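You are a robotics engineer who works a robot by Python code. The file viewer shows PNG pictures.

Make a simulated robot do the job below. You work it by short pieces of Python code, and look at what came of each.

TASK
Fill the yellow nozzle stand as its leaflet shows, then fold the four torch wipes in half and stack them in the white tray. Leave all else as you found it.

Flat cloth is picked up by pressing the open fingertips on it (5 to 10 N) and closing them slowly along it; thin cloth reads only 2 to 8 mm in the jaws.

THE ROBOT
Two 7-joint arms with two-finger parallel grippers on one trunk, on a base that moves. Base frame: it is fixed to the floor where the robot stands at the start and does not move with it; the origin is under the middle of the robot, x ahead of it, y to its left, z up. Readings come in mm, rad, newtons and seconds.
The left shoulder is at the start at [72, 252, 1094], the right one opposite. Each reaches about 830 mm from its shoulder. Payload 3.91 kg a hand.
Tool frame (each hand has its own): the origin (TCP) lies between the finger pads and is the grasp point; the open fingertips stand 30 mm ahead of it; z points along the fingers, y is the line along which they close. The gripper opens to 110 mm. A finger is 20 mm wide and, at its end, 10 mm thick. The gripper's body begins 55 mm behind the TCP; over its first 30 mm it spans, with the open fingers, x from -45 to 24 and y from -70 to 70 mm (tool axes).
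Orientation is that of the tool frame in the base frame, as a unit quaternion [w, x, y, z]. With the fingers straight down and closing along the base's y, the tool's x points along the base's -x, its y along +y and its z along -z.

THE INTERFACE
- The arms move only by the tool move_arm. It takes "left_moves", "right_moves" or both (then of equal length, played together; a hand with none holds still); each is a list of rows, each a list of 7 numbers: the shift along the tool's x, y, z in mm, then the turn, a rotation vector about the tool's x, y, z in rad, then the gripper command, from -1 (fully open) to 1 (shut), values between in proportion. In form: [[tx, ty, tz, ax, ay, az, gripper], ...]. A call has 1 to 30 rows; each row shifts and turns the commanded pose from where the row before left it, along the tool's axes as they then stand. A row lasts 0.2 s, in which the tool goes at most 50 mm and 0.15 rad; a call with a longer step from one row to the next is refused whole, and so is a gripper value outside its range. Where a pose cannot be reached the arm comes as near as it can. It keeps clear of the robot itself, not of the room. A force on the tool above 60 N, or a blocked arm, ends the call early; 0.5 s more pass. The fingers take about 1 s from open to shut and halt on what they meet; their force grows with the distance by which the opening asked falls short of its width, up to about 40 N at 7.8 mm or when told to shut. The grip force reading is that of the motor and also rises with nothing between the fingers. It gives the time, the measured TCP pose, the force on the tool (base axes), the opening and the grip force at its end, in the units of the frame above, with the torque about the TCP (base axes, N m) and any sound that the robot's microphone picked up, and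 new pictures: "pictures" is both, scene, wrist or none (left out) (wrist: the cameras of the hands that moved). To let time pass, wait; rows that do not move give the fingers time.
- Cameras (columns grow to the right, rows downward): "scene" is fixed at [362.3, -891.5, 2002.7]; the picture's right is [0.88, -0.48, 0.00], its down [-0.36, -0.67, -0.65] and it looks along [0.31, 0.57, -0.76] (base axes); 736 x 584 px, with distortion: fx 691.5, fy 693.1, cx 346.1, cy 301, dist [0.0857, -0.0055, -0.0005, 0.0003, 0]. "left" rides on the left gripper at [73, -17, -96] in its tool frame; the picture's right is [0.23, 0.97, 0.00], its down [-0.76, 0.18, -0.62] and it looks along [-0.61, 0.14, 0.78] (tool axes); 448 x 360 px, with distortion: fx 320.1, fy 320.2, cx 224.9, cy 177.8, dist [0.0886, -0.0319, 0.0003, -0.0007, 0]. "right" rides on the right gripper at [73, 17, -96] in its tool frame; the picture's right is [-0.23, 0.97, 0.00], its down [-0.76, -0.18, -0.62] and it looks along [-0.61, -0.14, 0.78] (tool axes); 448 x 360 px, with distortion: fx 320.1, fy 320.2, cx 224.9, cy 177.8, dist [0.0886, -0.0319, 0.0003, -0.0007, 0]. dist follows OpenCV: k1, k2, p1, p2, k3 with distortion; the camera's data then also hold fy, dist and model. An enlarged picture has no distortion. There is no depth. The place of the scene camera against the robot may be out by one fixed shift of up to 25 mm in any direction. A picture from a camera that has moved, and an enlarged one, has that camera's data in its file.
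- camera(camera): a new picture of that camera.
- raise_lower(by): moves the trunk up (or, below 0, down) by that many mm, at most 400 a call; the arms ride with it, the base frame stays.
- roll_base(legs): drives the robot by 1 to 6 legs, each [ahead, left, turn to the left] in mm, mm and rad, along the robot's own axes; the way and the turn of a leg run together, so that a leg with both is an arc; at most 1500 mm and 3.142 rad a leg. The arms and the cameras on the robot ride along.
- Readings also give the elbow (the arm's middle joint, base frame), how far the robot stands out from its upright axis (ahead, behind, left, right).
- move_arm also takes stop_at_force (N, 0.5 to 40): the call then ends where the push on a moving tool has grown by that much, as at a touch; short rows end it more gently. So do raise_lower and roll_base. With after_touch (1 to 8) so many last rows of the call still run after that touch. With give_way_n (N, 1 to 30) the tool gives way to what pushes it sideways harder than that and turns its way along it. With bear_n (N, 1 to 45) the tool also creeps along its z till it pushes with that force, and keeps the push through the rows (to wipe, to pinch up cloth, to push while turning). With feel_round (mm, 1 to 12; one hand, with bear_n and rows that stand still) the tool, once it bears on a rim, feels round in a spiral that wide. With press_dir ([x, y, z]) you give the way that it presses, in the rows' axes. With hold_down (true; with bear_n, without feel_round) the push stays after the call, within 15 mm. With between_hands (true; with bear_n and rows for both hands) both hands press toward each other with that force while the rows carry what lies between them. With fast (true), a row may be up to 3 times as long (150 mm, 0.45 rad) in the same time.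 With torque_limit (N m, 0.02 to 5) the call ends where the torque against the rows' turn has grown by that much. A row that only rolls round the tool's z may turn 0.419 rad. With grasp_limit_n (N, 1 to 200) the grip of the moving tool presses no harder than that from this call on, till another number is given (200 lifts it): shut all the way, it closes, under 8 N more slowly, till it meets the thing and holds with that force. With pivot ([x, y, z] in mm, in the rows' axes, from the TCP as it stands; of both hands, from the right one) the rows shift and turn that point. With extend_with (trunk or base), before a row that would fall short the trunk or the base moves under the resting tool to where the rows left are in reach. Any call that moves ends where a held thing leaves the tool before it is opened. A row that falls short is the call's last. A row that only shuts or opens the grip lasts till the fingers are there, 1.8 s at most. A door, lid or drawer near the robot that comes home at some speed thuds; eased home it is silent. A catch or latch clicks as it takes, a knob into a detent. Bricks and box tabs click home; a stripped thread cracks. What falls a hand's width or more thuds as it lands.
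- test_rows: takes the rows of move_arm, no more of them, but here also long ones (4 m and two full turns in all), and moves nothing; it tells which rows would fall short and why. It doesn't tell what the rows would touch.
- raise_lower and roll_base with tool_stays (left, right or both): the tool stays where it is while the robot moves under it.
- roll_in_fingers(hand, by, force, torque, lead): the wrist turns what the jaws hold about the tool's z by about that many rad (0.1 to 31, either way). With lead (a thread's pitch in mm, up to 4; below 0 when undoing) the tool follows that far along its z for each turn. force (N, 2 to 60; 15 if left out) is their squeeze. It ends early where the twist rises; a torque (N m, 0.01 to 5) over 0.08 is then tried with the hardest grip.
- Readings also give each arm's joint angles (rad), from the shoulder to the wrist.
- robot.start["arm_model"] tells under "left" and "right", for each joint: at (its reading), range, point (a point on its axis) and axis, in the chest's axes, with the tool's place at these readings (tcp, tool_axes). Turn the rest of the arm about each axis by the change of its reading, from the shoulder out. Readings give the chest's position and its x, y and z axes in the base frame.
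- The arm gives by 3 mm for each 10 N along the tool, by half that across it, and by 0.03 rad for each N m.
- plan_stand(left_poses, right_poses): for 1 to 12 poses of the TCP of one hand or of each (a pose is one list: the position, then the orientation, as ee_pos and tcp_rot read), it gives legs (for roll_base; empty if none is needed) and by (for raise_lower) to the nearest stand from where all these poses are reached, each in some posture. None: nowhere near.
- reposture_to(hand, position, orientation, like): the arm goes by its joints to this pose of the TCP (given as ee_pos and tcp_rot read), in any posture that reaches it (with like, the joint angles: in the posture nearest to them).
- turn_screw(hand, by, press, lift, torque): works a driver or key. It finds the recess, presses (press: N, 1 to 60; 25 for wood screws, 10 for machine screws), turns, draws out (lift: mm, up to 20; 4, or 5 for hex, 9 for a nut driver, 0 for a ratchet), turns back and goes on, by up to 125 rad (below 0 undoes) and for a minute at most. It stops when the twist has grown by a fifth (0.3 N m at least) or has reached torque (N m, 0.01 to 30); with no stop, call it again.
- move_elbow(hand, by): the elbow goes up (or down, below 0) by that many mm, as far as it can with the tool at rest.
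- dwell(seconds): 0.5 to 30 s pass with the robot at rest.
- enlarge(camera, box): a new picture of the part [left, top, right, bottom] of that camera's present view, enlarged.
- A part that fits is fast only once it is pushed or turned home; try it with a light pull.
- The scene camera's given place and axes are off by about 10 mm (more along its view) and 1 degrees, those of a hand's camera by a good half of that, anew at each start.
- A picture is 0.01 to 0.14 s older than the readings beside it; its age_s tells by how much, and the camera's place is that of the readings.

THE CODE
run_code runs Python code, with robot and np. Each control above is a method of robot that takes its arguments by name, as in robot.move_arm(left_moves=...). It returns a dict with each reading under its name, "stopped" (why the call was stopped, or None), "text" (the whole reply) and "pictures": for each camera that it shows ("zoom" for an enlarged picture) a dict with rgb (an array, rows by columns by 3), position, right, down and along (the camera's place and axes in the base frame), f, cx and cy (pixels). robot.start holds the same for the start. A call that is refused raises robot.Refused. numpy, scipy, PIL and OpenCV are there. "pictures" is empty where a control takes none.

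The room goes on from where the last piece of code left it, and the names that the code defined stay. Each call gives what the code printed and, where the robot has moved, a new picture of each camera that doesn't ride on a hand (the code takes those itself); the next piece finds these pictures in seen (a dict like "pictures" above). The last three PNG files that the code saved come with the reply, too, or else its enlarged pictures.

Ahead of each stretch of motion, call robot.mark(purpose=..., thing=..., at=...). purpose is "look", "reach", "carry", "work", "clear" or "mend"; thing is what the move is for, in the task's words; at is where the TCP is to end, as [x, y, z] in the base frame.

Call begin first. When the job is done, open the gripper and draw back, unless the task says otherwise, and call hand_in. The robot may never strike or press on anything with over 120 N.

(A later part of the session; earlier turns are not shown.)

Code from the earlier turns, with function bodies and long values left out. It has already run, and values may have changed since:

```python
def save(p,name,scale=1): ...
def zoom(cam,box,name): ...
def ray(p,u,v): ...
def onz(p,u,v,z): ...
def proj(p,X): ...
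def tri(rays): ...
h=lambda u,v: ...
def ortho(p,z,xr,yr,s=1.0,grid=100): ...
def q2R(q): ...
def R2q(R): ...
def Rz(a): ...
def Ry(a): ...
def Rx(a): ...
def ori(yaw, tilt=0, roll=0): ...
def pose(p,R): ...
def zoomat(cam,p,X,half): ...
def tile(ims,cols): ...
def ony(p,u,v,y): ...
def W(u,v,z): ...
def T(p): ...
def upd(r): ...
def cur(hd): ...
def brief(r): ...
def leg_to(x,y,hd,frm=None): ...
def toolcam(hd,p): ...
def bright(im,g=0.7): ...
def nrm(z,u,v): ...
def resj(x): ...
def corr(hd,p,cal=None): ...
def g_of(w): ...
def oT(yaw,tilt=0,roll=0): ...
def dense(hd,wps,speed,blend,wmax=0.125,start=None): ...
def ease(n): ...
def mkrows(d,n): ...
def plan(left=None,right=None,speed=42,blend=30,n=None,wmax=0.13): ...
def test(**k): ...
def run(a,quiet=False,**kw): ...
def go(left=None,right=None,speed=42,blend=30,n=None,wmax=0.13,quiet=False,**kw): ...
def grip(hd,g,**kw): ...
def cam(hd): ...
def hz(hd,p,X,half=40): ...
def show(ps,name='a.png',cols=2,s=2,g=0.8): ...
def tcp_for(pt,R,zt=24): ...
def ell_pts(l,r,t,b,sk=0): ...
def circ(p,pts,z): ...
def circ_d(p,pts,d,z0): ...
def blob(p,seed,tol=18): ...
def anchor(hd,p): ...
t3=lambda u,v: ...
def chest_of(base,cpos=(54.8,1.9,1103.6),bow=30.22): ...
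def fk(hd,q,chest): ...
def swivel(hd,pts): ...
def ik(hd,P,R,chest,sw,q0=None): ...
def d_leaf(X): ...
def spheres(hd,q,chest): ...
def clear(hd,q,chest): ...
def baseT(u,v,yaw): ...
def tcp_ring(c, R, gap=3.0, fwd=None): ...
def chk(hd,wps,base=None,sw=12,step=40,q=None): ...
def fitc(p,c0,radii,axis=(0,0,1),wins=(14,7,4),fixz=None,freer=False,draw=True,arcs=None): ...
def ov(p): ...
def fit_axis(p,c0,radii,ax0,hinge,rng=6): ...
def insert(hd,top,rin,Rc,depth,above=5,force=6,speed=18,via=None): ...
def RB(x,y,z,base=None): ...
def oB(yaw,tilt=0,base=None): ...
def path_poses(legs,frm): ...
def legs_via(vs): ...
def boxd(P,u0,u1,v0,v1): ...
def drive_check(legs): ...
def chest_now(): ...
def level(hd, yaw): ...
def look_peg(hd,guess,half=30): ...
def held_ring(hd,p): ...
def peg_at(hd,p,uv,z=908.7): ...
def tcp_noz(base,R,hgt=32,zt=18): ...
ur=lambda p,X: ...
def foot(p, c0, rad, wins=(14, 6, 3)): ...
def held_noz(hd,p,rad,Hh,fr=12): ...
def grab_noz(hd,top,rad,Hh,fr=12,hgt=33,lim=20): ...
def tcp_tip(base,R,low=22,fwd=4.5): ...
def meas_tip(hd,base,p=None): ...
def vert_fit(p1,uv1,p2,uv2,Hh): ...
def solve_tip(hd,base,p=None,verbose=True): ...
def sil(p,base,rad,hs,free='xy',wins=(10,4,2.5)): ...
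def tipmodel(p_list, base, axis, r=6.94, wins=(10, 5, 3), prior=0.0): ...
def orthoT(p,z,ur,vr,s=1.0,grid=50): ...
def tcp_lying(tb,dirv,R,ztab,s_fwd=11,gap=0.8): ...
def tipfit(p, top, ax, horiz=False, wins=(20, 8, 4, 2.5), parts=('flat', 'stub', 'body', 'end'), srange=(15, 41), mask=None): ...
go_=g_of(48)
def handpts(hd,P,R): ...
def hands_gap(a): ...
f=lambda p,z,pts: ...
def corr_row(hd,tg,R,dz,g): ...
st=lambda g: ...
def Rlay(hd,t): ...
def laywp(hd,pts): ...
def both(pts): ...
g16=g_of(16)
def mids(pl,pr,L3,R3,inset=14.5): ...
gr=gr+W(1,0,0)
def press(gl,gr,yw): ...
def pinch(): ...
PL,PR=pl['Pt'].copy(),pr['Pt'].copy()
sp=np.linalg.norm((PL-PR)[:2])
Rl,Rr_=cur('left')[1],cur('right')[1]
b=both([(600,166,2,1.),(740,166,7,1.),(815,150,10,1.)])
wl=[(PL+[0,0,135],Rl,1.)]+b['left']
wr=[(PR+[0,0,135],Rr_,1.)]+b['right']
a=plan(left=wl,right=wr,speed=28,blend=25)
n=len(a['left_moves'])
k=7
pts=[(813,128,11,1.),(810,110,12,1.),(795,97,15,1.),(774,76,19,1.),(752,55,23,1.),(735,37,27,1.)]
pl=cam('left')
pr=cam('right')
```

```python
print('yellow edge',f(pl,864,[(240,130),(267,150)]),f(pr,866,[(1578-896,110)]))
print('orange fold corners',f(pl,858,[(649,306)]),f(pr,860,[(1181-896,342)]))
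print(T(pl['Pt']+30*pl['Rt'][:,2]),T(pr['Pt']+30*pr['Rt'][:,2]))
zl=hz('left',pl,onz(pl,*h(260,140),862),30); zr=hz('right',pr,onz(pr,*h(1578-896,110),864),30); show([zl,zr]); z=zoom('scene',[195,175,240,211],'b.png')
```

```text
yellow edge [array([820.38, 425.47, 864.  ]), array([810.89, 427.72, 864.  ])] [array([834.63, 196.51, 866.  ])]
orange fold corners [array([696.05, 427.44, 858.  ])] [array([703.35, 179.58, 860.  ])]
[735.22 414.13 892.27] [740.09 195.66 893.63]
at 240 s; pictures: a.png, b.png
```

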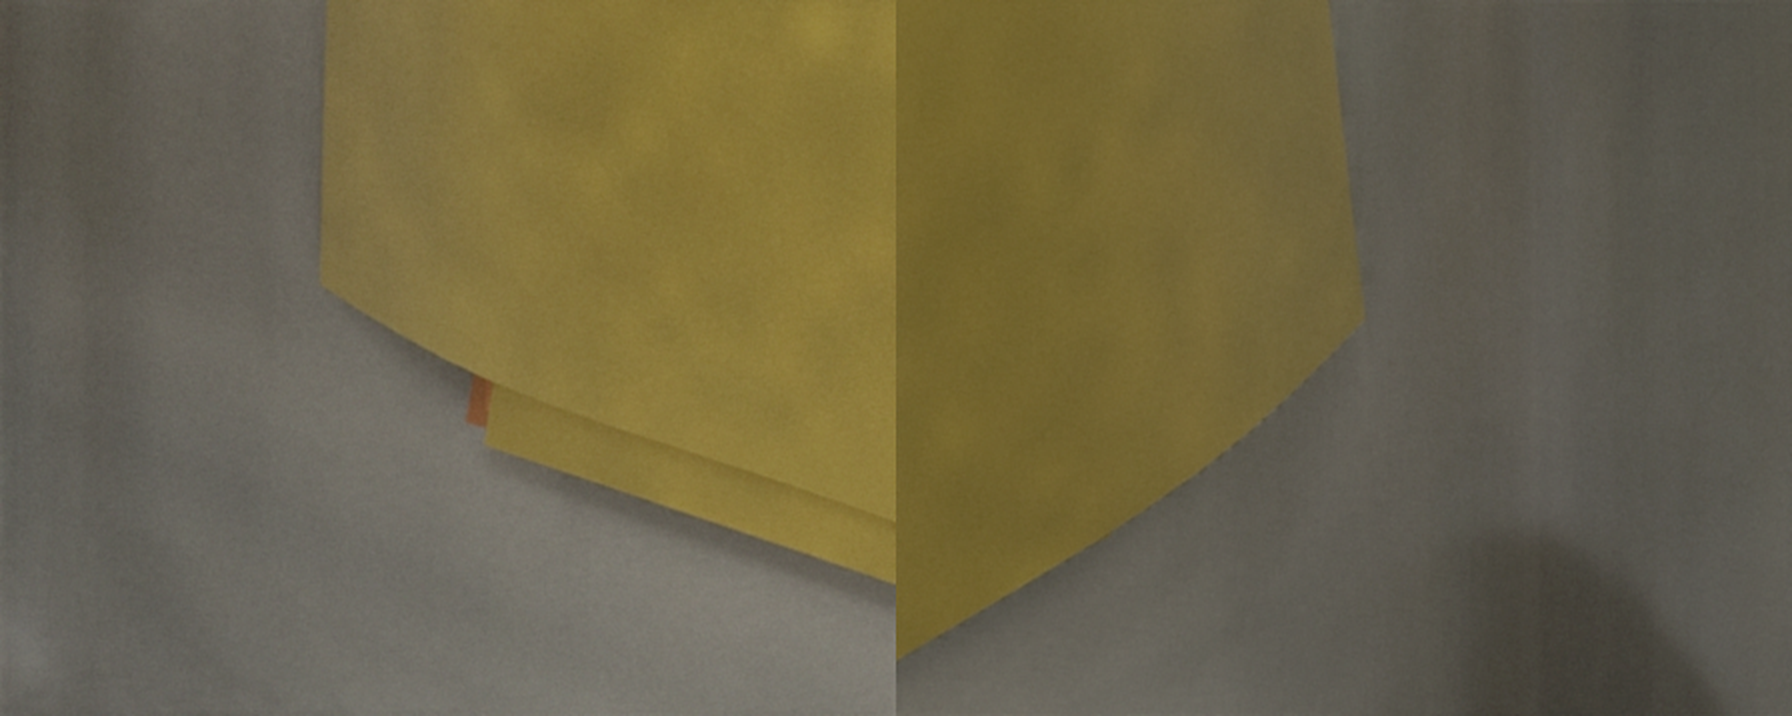

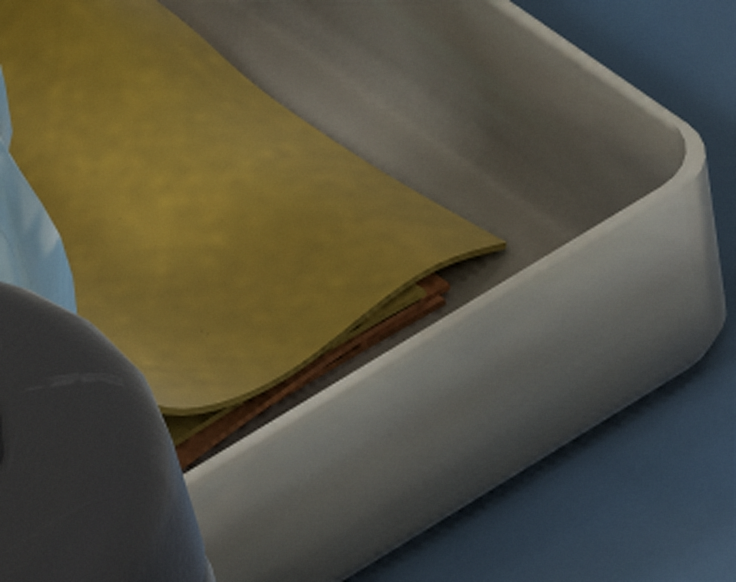

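```python
anchor('left',pl); anchor('right',pr)
pts=[(719,25,29,1.),(708,18,30,1.)]
r=go(**both(pts),speed=12,blend=8)
pl=cam('left'); pr=cam('right'); anchor('left',pl); anchor('right',pr); show([pl,pr]); z=zoom('scene',[185,170,245,218],'b.png')
```

```text
t 241.6 stopped: None base [71.1, 293.0, 0.307]
left T [690.94 414.06 898.4 ] F [0.2, 0.1, -0.6] open 2.7 gf 34.8 elbowT [ 501.12  694.06 1148.9 ] q [2.33, 0.67, -1.95, 2.06, -2.06, 1.21, -0.04]
right T [697.58 194.89 900.4 ] F [-0.4, 2.0, -1.2] open 2.3 gf 39.8 elbowT [ 543.32 -103.22 1111.9 ] q [2.16, 0.42, -1.74, 1.9, -2.09, 1.4, 0.0]
  > left joints allow a turn about the tool's z of: [3.142, -3.84]
  > right joints allow a turn about the tool's z of: [3.665, -3.142]
  > stops so far: 1
at 242 s; pictures: scene, a.png, b.png
```

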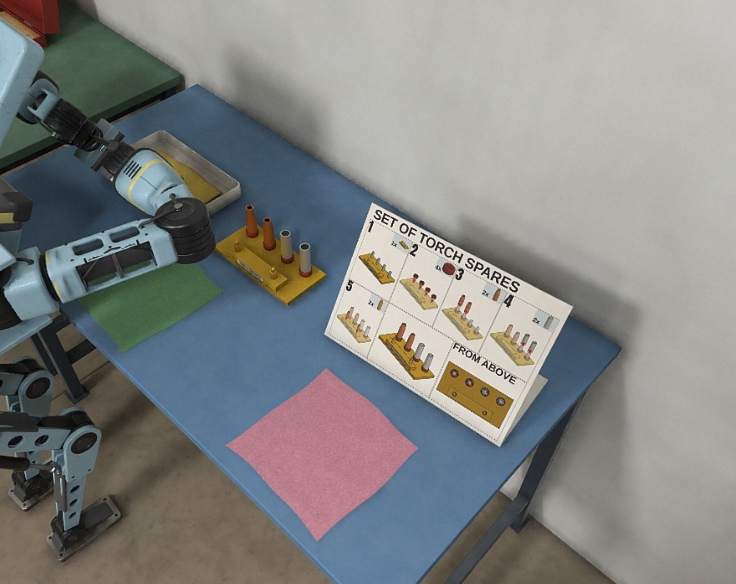

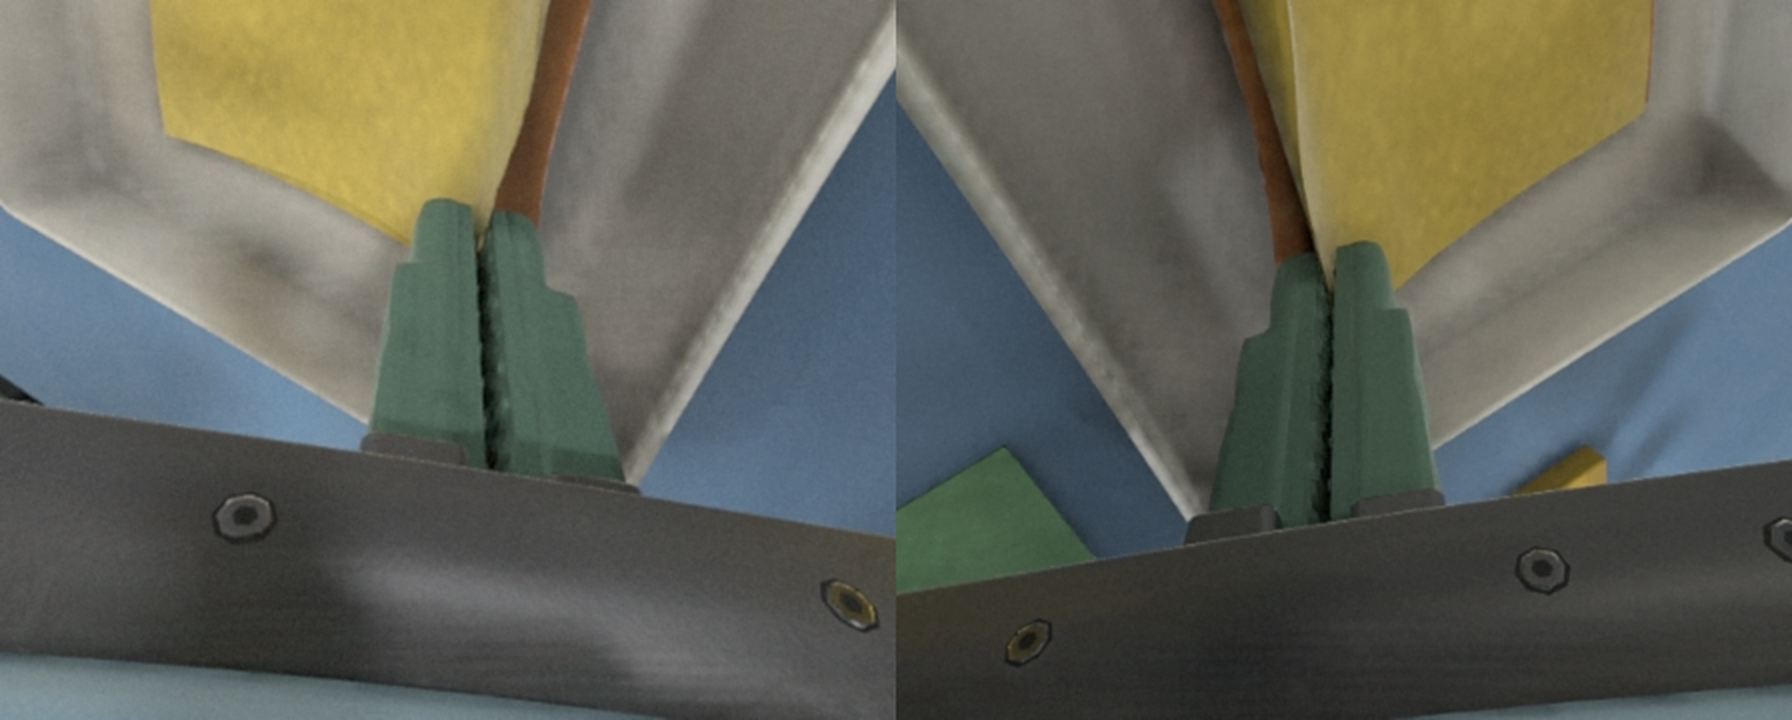

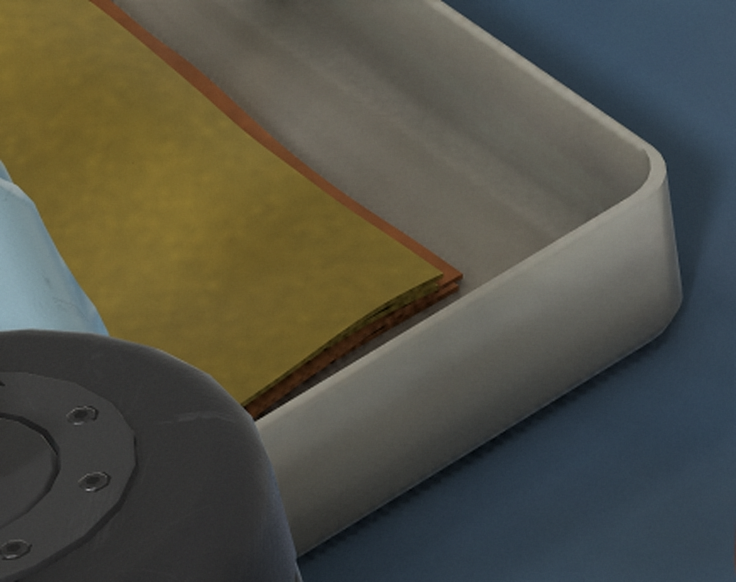

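```python
def release(name,u,hg):
    robot.mark(purpose='clear',thing=name,at=[float(x) for x in W(667,196,972)])
    r=run({'left_moves':[st(g_of(16))],'right_moves':[st(g_of(16))]},quiet=True)
    r=go(**both([(u-14,hg+20,30,g16),(672,90,24,g_of(26))]),speed=20,blend=10)
    pl=cam('left'); pr=cam('right'); anchor('left',pl); anchor('right',pr); return r,pl,pr
r,pl,pr=release('folded yellow torch wipe',708,18); show([pl,pr])
yw=-2.6
wl=[(W(590,340,995),Rlay('left',10),g_of(40)),(W(501,178,984),oT(90+yw),go_)]; wr=[(W(592,116,997),Rlay('right',10),g_of(40)),(W(497,-48,986),oT(-90+yw),go_)]
test(left=wl+[(W(500,172,880),),(W(500,172,1020),),(W(600,280,1050),)],right=wr+[(W(497,-48,882),),(W(497,-48,1022),),(W(600,60,1052),)])
print(hands_gap(plan(left=wl,right=wr)))
```

```text
t 244.0 stopped: None base [71.1, 293.0, 0.307]
left T [659.93 415.19 972.8 ] F [0.0, 0.5, -0.7] open 25.5 gf 0.0 elbowT [ 481.85  705.42 1190.1 ] q [2.48, 0.71, -1.85, 2.1, -1.74, 1.31, -0.15]
right T [664.71 195.78 974.4 ] F [-0.3, 1.7, -1.1] open 26.2 gf 0.0 elbowT [ 536.2  -109.14 1153.2 ] q [2.29, 0.44, -1.62, 1.95, -1.82, 1.51, -0.05]
  > left joints allow a turn about the tool's z of: [2.793, -3.142]
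  > right joints allow a turn about the tool's z of: [3.142, -2.967]
  > stops so far: 1
19 rows: every row is in reach
[18, 19, 21, 21, 22, 23, 23, 24, 24]
at 244 s; pictures: scene, a.png
```

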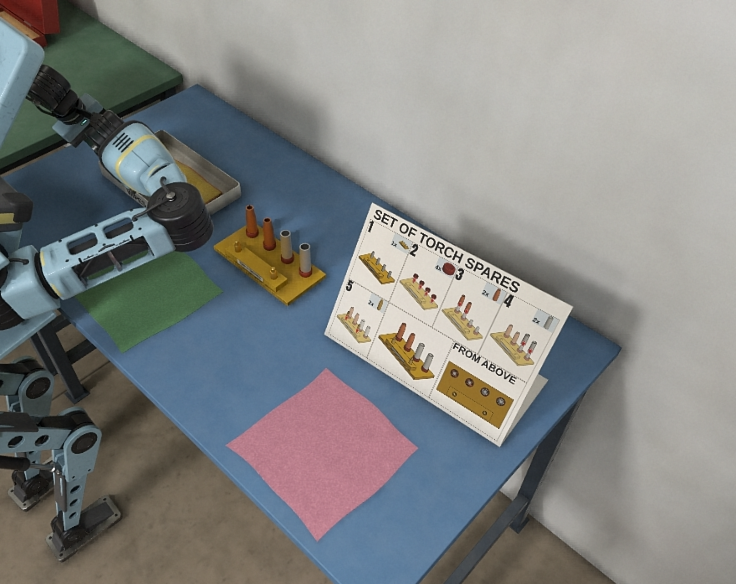

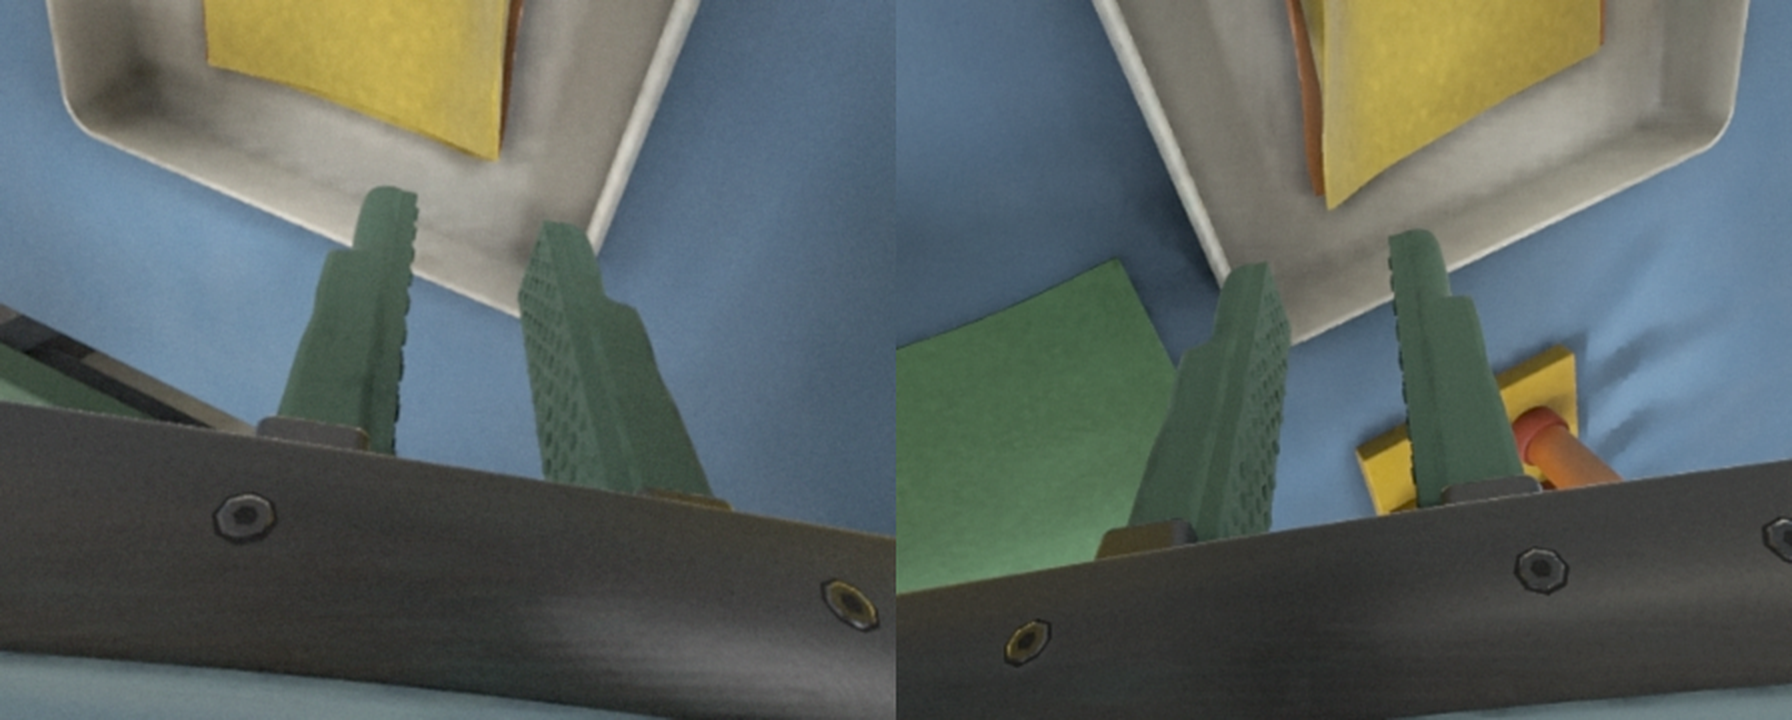

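```python
zl=hz('left',pl,onz(pl,*h(480,90),862),50); zr=hz('right',pr,onz(pr,*h(1330-896,110),864),55); show([zl,zr],'c.png')
robot.mark(purpose='reach',thing='green torch wipe',at=[float(x) for x in W(497,-46,884)])
r=go(left=wl,right=wr,speed=40); pl=cam('left'); pr=cam('right'); anchor('left',pl); anchor('right',pr); show([pl,pr]); z=zoom('scene',[120,120,250,223],'b.png')
```

```text
t 246.5 stopped: None base [71.1, 293.1, 0.307]
left T [498.11 177.91 983.  ] F [-0.1, 0.6, -0.3] open 46.4 gf 0.1 elbowT [ 538.86  480.66 1213.9 ] q [2.47, -0.0, -1.65, 1.84, -1.23, 1.41, 0.18]
right T [495.75 -48.15 986.5 ] F [-0.8, -0.1, -0.6] open 46.4 gf 0.1 elbowT [ 338.87 -307.88 1121.  ] q [2.3, 1.32, -1.48, 2.42, -1.32, 1.73, -0.4]
  > left joints allow a turn about the tool's z of: [3.142, -2.793]
  > right joints allow a turn about the tool's z of: [3.316, -2.618]
  > stops so far: 1
at 246 s; pictures: scene, c.png, a.png, b.png
```

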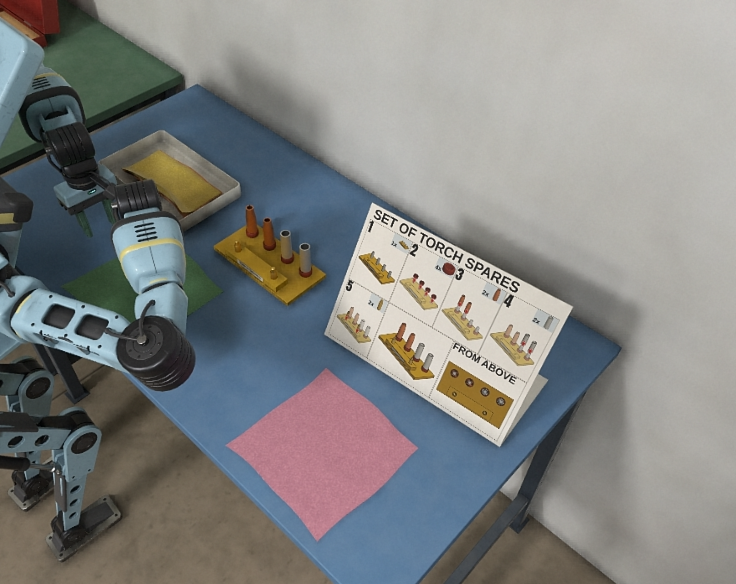

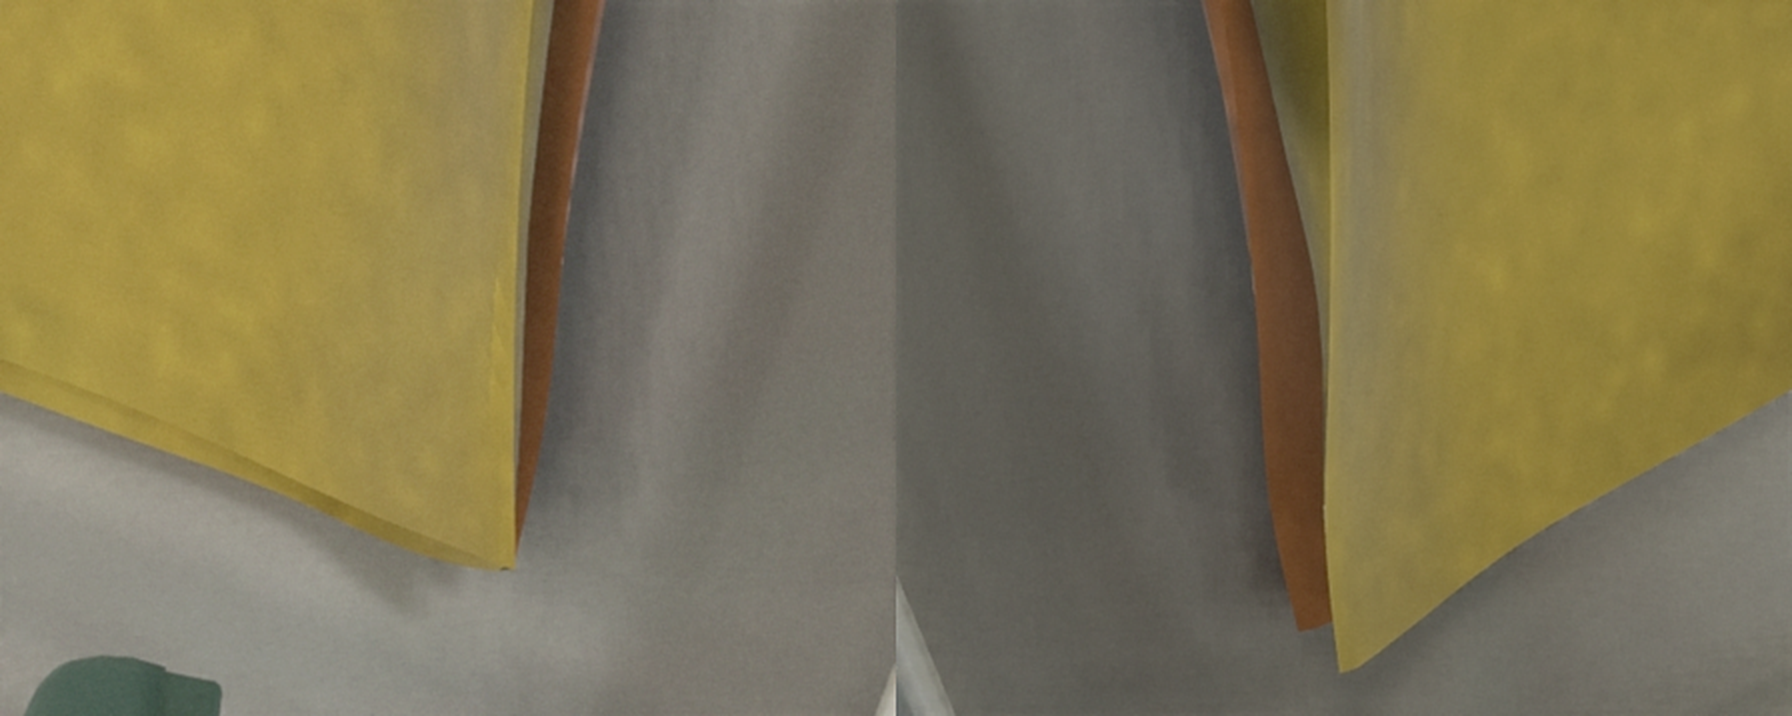

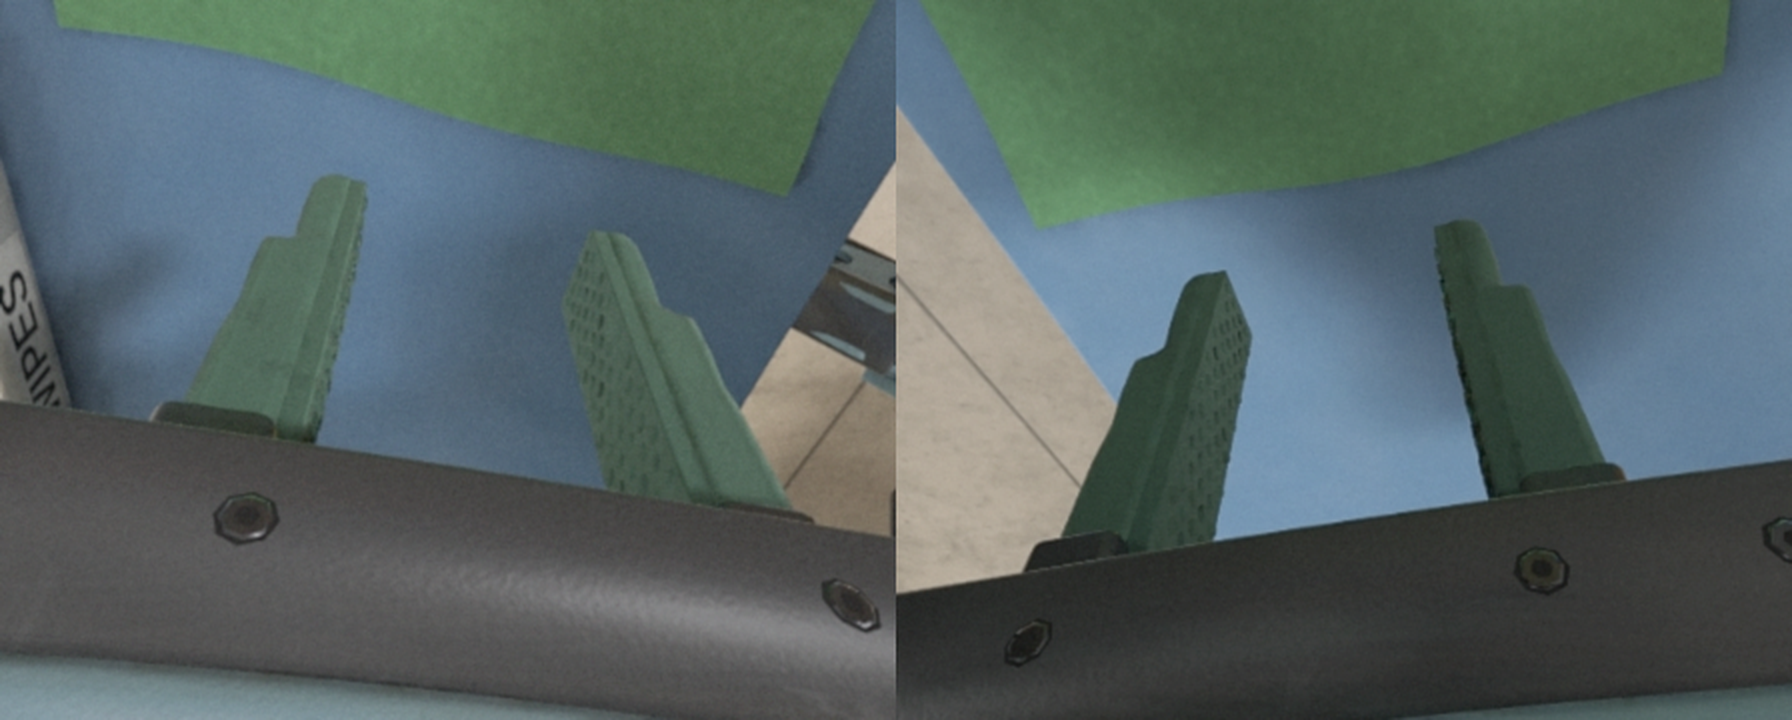

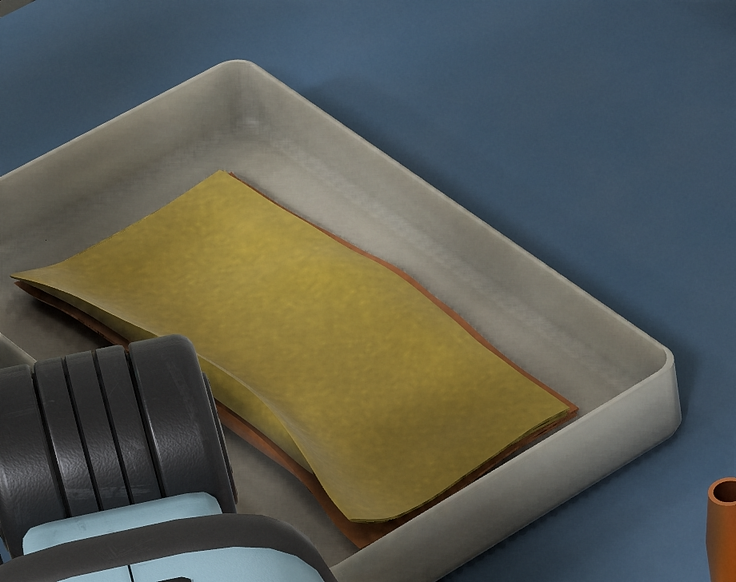

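```python
gl,gr,yw=mids(pl,pr,[(58,25),(465,118),(789,197)],[(1722,73),(1350,182),(1039,229)])
gr=gr+W(1,0,0)
if 214<np.linalg.norm(gl-gr)<235: r=press(gl,gr,yw)
```

```text
[[626.92 180.61 852.4 ]
 [498.72 184.45 852.4 ]
 [376.51 193.   852.4 ]]
[[622.32 -65.42 854.5 ]
 [494.77 -66.87 854.5 ]
 [373.97 -53.69 854.5 ]]
250.71543678097163
248.6282130362144
yaw -2.8 pinch [500.9  169.83 882.4 ] [498.49 -52.53 884.5 ] spacing 222.37983649446483
[ 0.38 -0.9   3.85] [-0.54 -0.69  3.48]
t 248.9 stopped: None base [71.1, 293.0, 0.307]
left T [498.32 169.98 882.3 ] F [0.3, 1.2, 6.9] open 46.4 gf 0.2 elbowT [ 551.1   461.04 1161.9 ] q [2.32, -0.06, -1.82, 1.84, -1.41, 1.25, 0.23]
right T [499.01 -53.07 883.9 ] F [-1.3, -1.5, 7.5] open 46.4 gf 0.0 elbowT [ 331.18 -311.62 1095.2 ] q [2.12, 1.35, -1.69, 2.44, -1.64, 1.51, -0.42]
  > left joints allow a turn about the tool's z of: [3.142, -2.793]
  > right joints allow a turn about the tool's z of: [3.316, -2.443]
  > stops so far: 1
left torque (table axes) [ 0.05 -0.03 -0.01] free [-0.06  0.01 -0.01]
right torque (table axes) [-0.05 -0.08 -0.02] free [-0.04 -0.07  0.01]
at 249 s; pictures: scene
```

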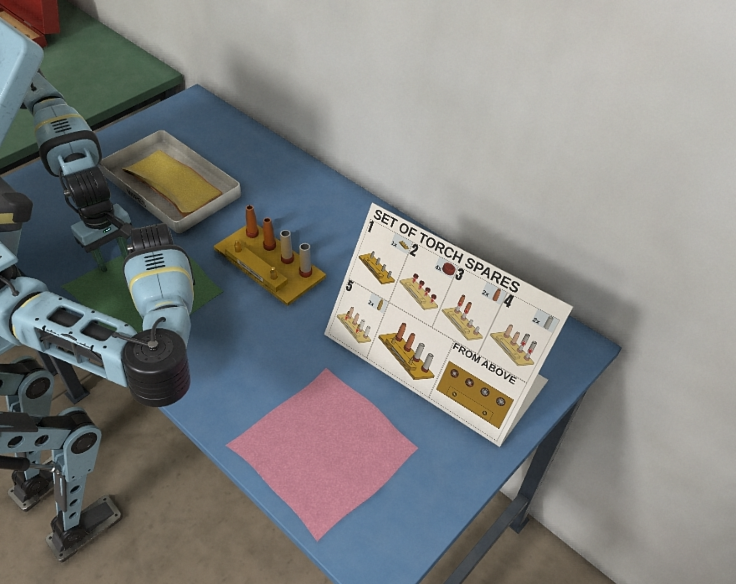

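```python
robot.mark(purpose='work',thing='green torch wipe (pinch on its centre line)',at=[float(x) for x in gr])
r,pl,pr=pinch(); show([pl,pr]); z=zoom('scene',[112,135,232,230],'b.png')
```

```text
t 252.7 stopped: None base [71.1, 293.0, 0.307]
left T [498.54 170.01 882.4 ] F [0.4, 1.0, 7.0] open 2.3 gf 40.2 elbowT [ 551.6   461.62 1162.1 ] q [2.32, -0.06, -1.82, 1.84, -1.41, 1.25, 0.23]
right T [499.64 -52.74 883.9 ] F [-2.0, 0.2, 7.1] open 2.3 gf 40.2 elbowT [ 331.34 -311.78 1093.9 ] q [2.12, 1.35, -1.68, 2.44, -1.64, 1.5, -0.43]
  > left joints allow a turn about the tool's z of: [3.142, -2.793]
  > right joints allow a turn about the tool's z of: [3.316, -2.443]
  > stops so far: 1
at 253 s; pictures: scene, a.png, b.png
```

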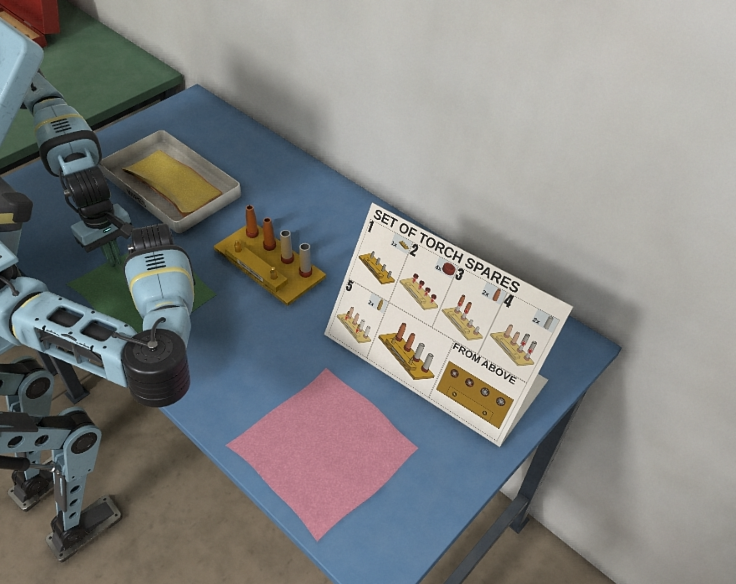

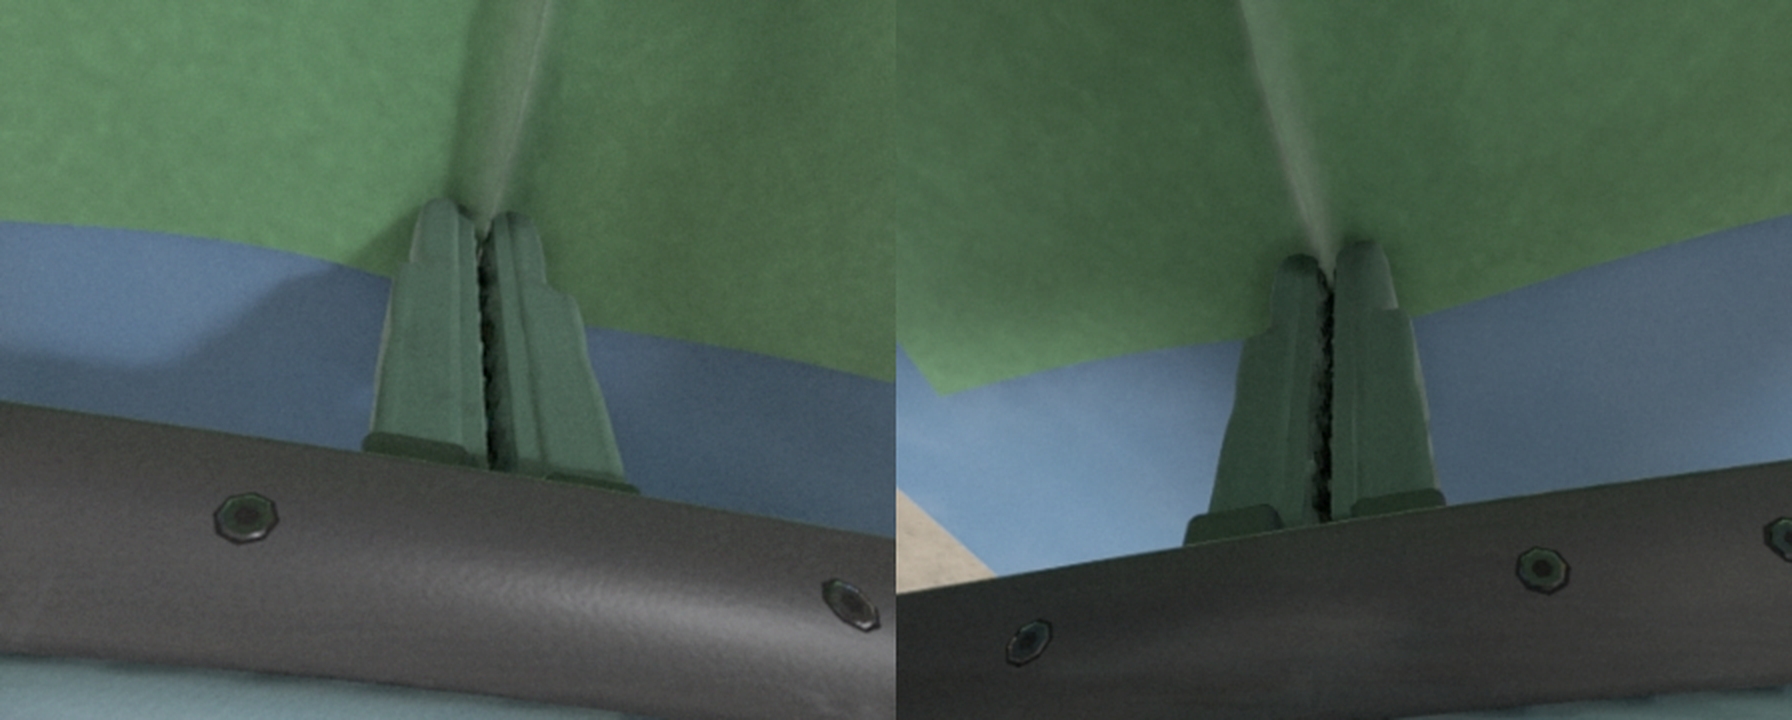

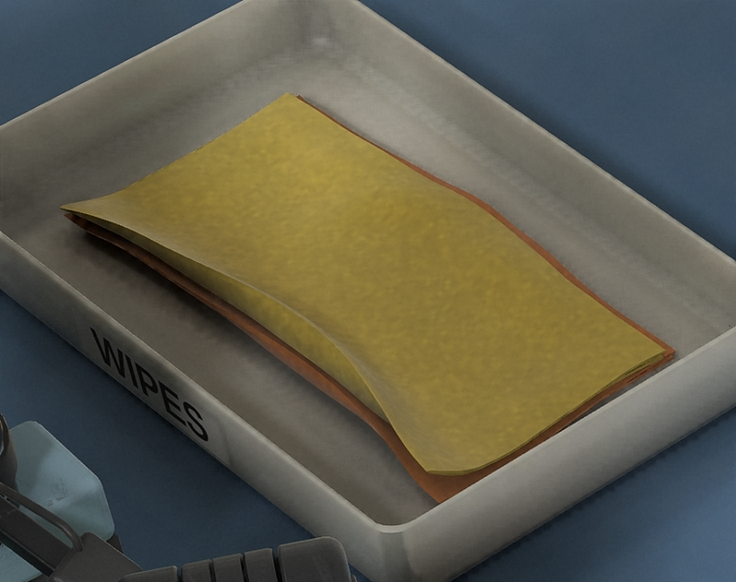

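```python
PL,PR=pl['Pt'].copy(),pr['Pt'].copy(); sp=np.linalg.norm((PL-PR)[:2]); print(sp)
VV={'left':305+(sp-2.0)/2,'right':305-(sp-2.0)/2}
Rl,Rr_=cur('left')[1],cur('right')[1]
b=both([(590,166,2,1.),(740,166,7,1.),(813,152,10,1.)])
for hd in b: b[hd][0]=(b[hd][0][0]+W(0,-95,0),)+b[hd][0][1:]
wl=[(PL+[0,0,135],Rl,1.)]+b['left']; wr=[(PR+[0,0,135],Rr_,1.)]+b['right']
a=plan(left=wl,right=wr,speed=30,blend=25); n=len(a['left_moves']); print(n,hands_gap(a)); tx=robot.test_rows(**a)['text']; print(tx)
if 'every row' in tx:
    robot.mark(purpose='carry',thing='green torch wipe (folds as it is lifted by its centre line) to the white tray',at=[float(x) for x in W(696,195,905)])
    r=run(a); pl=cam('left'); pr=cam('right'); anchor('left',pl); anchor('right',pr); show([pl,pr]); z=zoom('scene',[110,100,270,227],'b.png')
```

```text
222.05349404097674
21 [22, 22, 22, 22, 22, 21, 21, 21, 20, 20, 20, 19, 19, 19, 19, 19, 19, 18, 18, 18, 18]
every row is in reach
t 257.4 stopped: None base [71.1, 293.0, 0.307]
left T [ 804.79  414.46 1033.4 ] F [0.5, -1.1, -0.4] open 2.3 gf 39.8 elbowT [ 533.75  608.07 1184.9 ] q [2.4, 0.38, -1.71, 1.18, -1.44, 1.54, -0.79]
right T [ 812.44  195.49 1033.4 ] F [-1.2, 2.0, -0.6] open 2.3 gf 39.6 elbowT [ 553.97   -6.82 1170.9 ] q [2.33, 0.13, -1.59, 0.95, -1.52, 1.6, -0.75]
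  > left joints allow a turn about the tool's z of: [2.094, -3.84]
  > right joints allow a turn about the tool's z of: [3.665, -2.094]
  > stops so far: 1
at 259 s; pictures: scene, a.png, b.png
```

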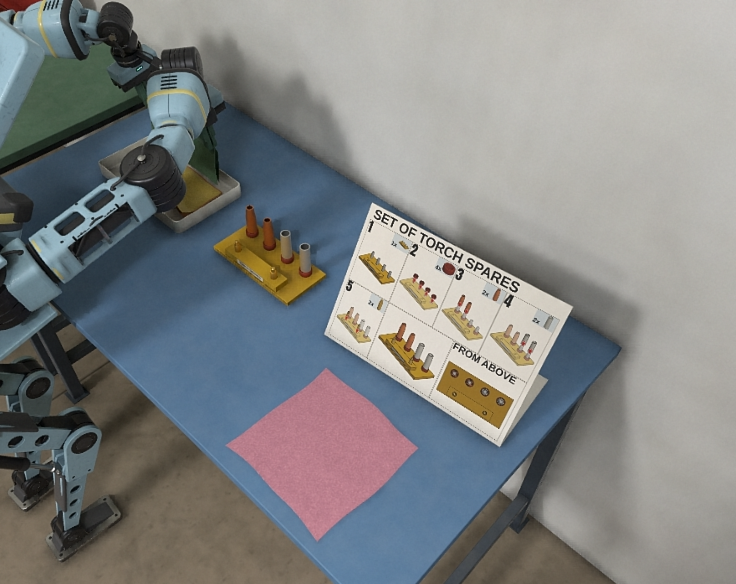

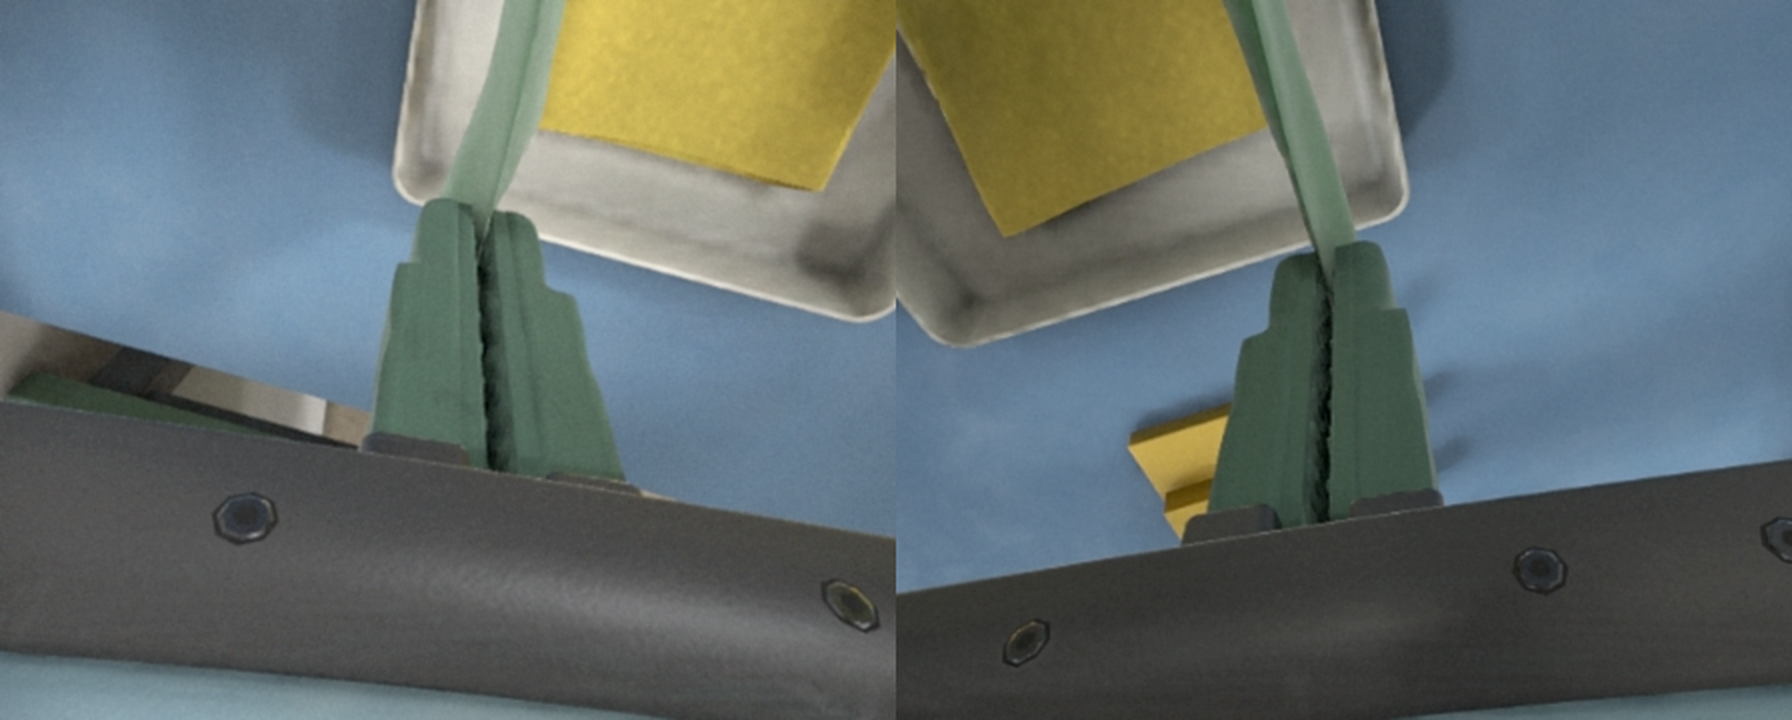

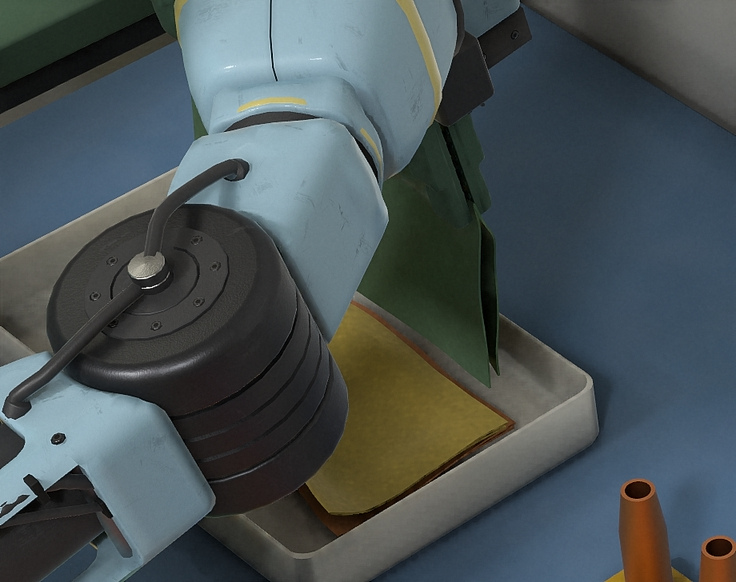

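```python
pts=[(811,130,11,1.),(808,114,12,1.),(793,101,15,1.),(770,82,19,1.),(746,61,23,1.),(727,43,27,1.),(714,31,29,1.),(705,24,30,1.)]
r=go(**both(pts),speed=15,blend=8)
pl=cam('left'); pr=cam('right'); anchor('left',pl); anchor('right',pr); show([pl,pr]); z=zoom('scene',[185,170,245,218],'b.png')
```

```text
t 262.6 stopped: None base [71.1, 293.0, 0.307]
left T [686.89 414.51 905.  ] F [0.7, -1.2, -0.4] open 2.3 gf 40.3 elbowT [ 498.27  701.27 1139.1 ] q [2.29, 0.69, -1.88, 2.07, -2.05, 1.25, -0.07]
right T [694.28 193.74 906.5 ] F [-0.6, 3.4, -0.9] open 2.3 gf 39.6 elbowT [ 541.64 -104.57 1127.  ] q [2.22, 0.43, -1.78, 1.93, -2.06, 1.36, 0.01]
  > left joints allow a turn about the tool's z of: [3.142, -3.84]
  > right joints allow a turn about the tool's z of: [3.665, -3.142]
  > stops so far: 1
at 263 s; pictures: scene, a.png, b.png
```

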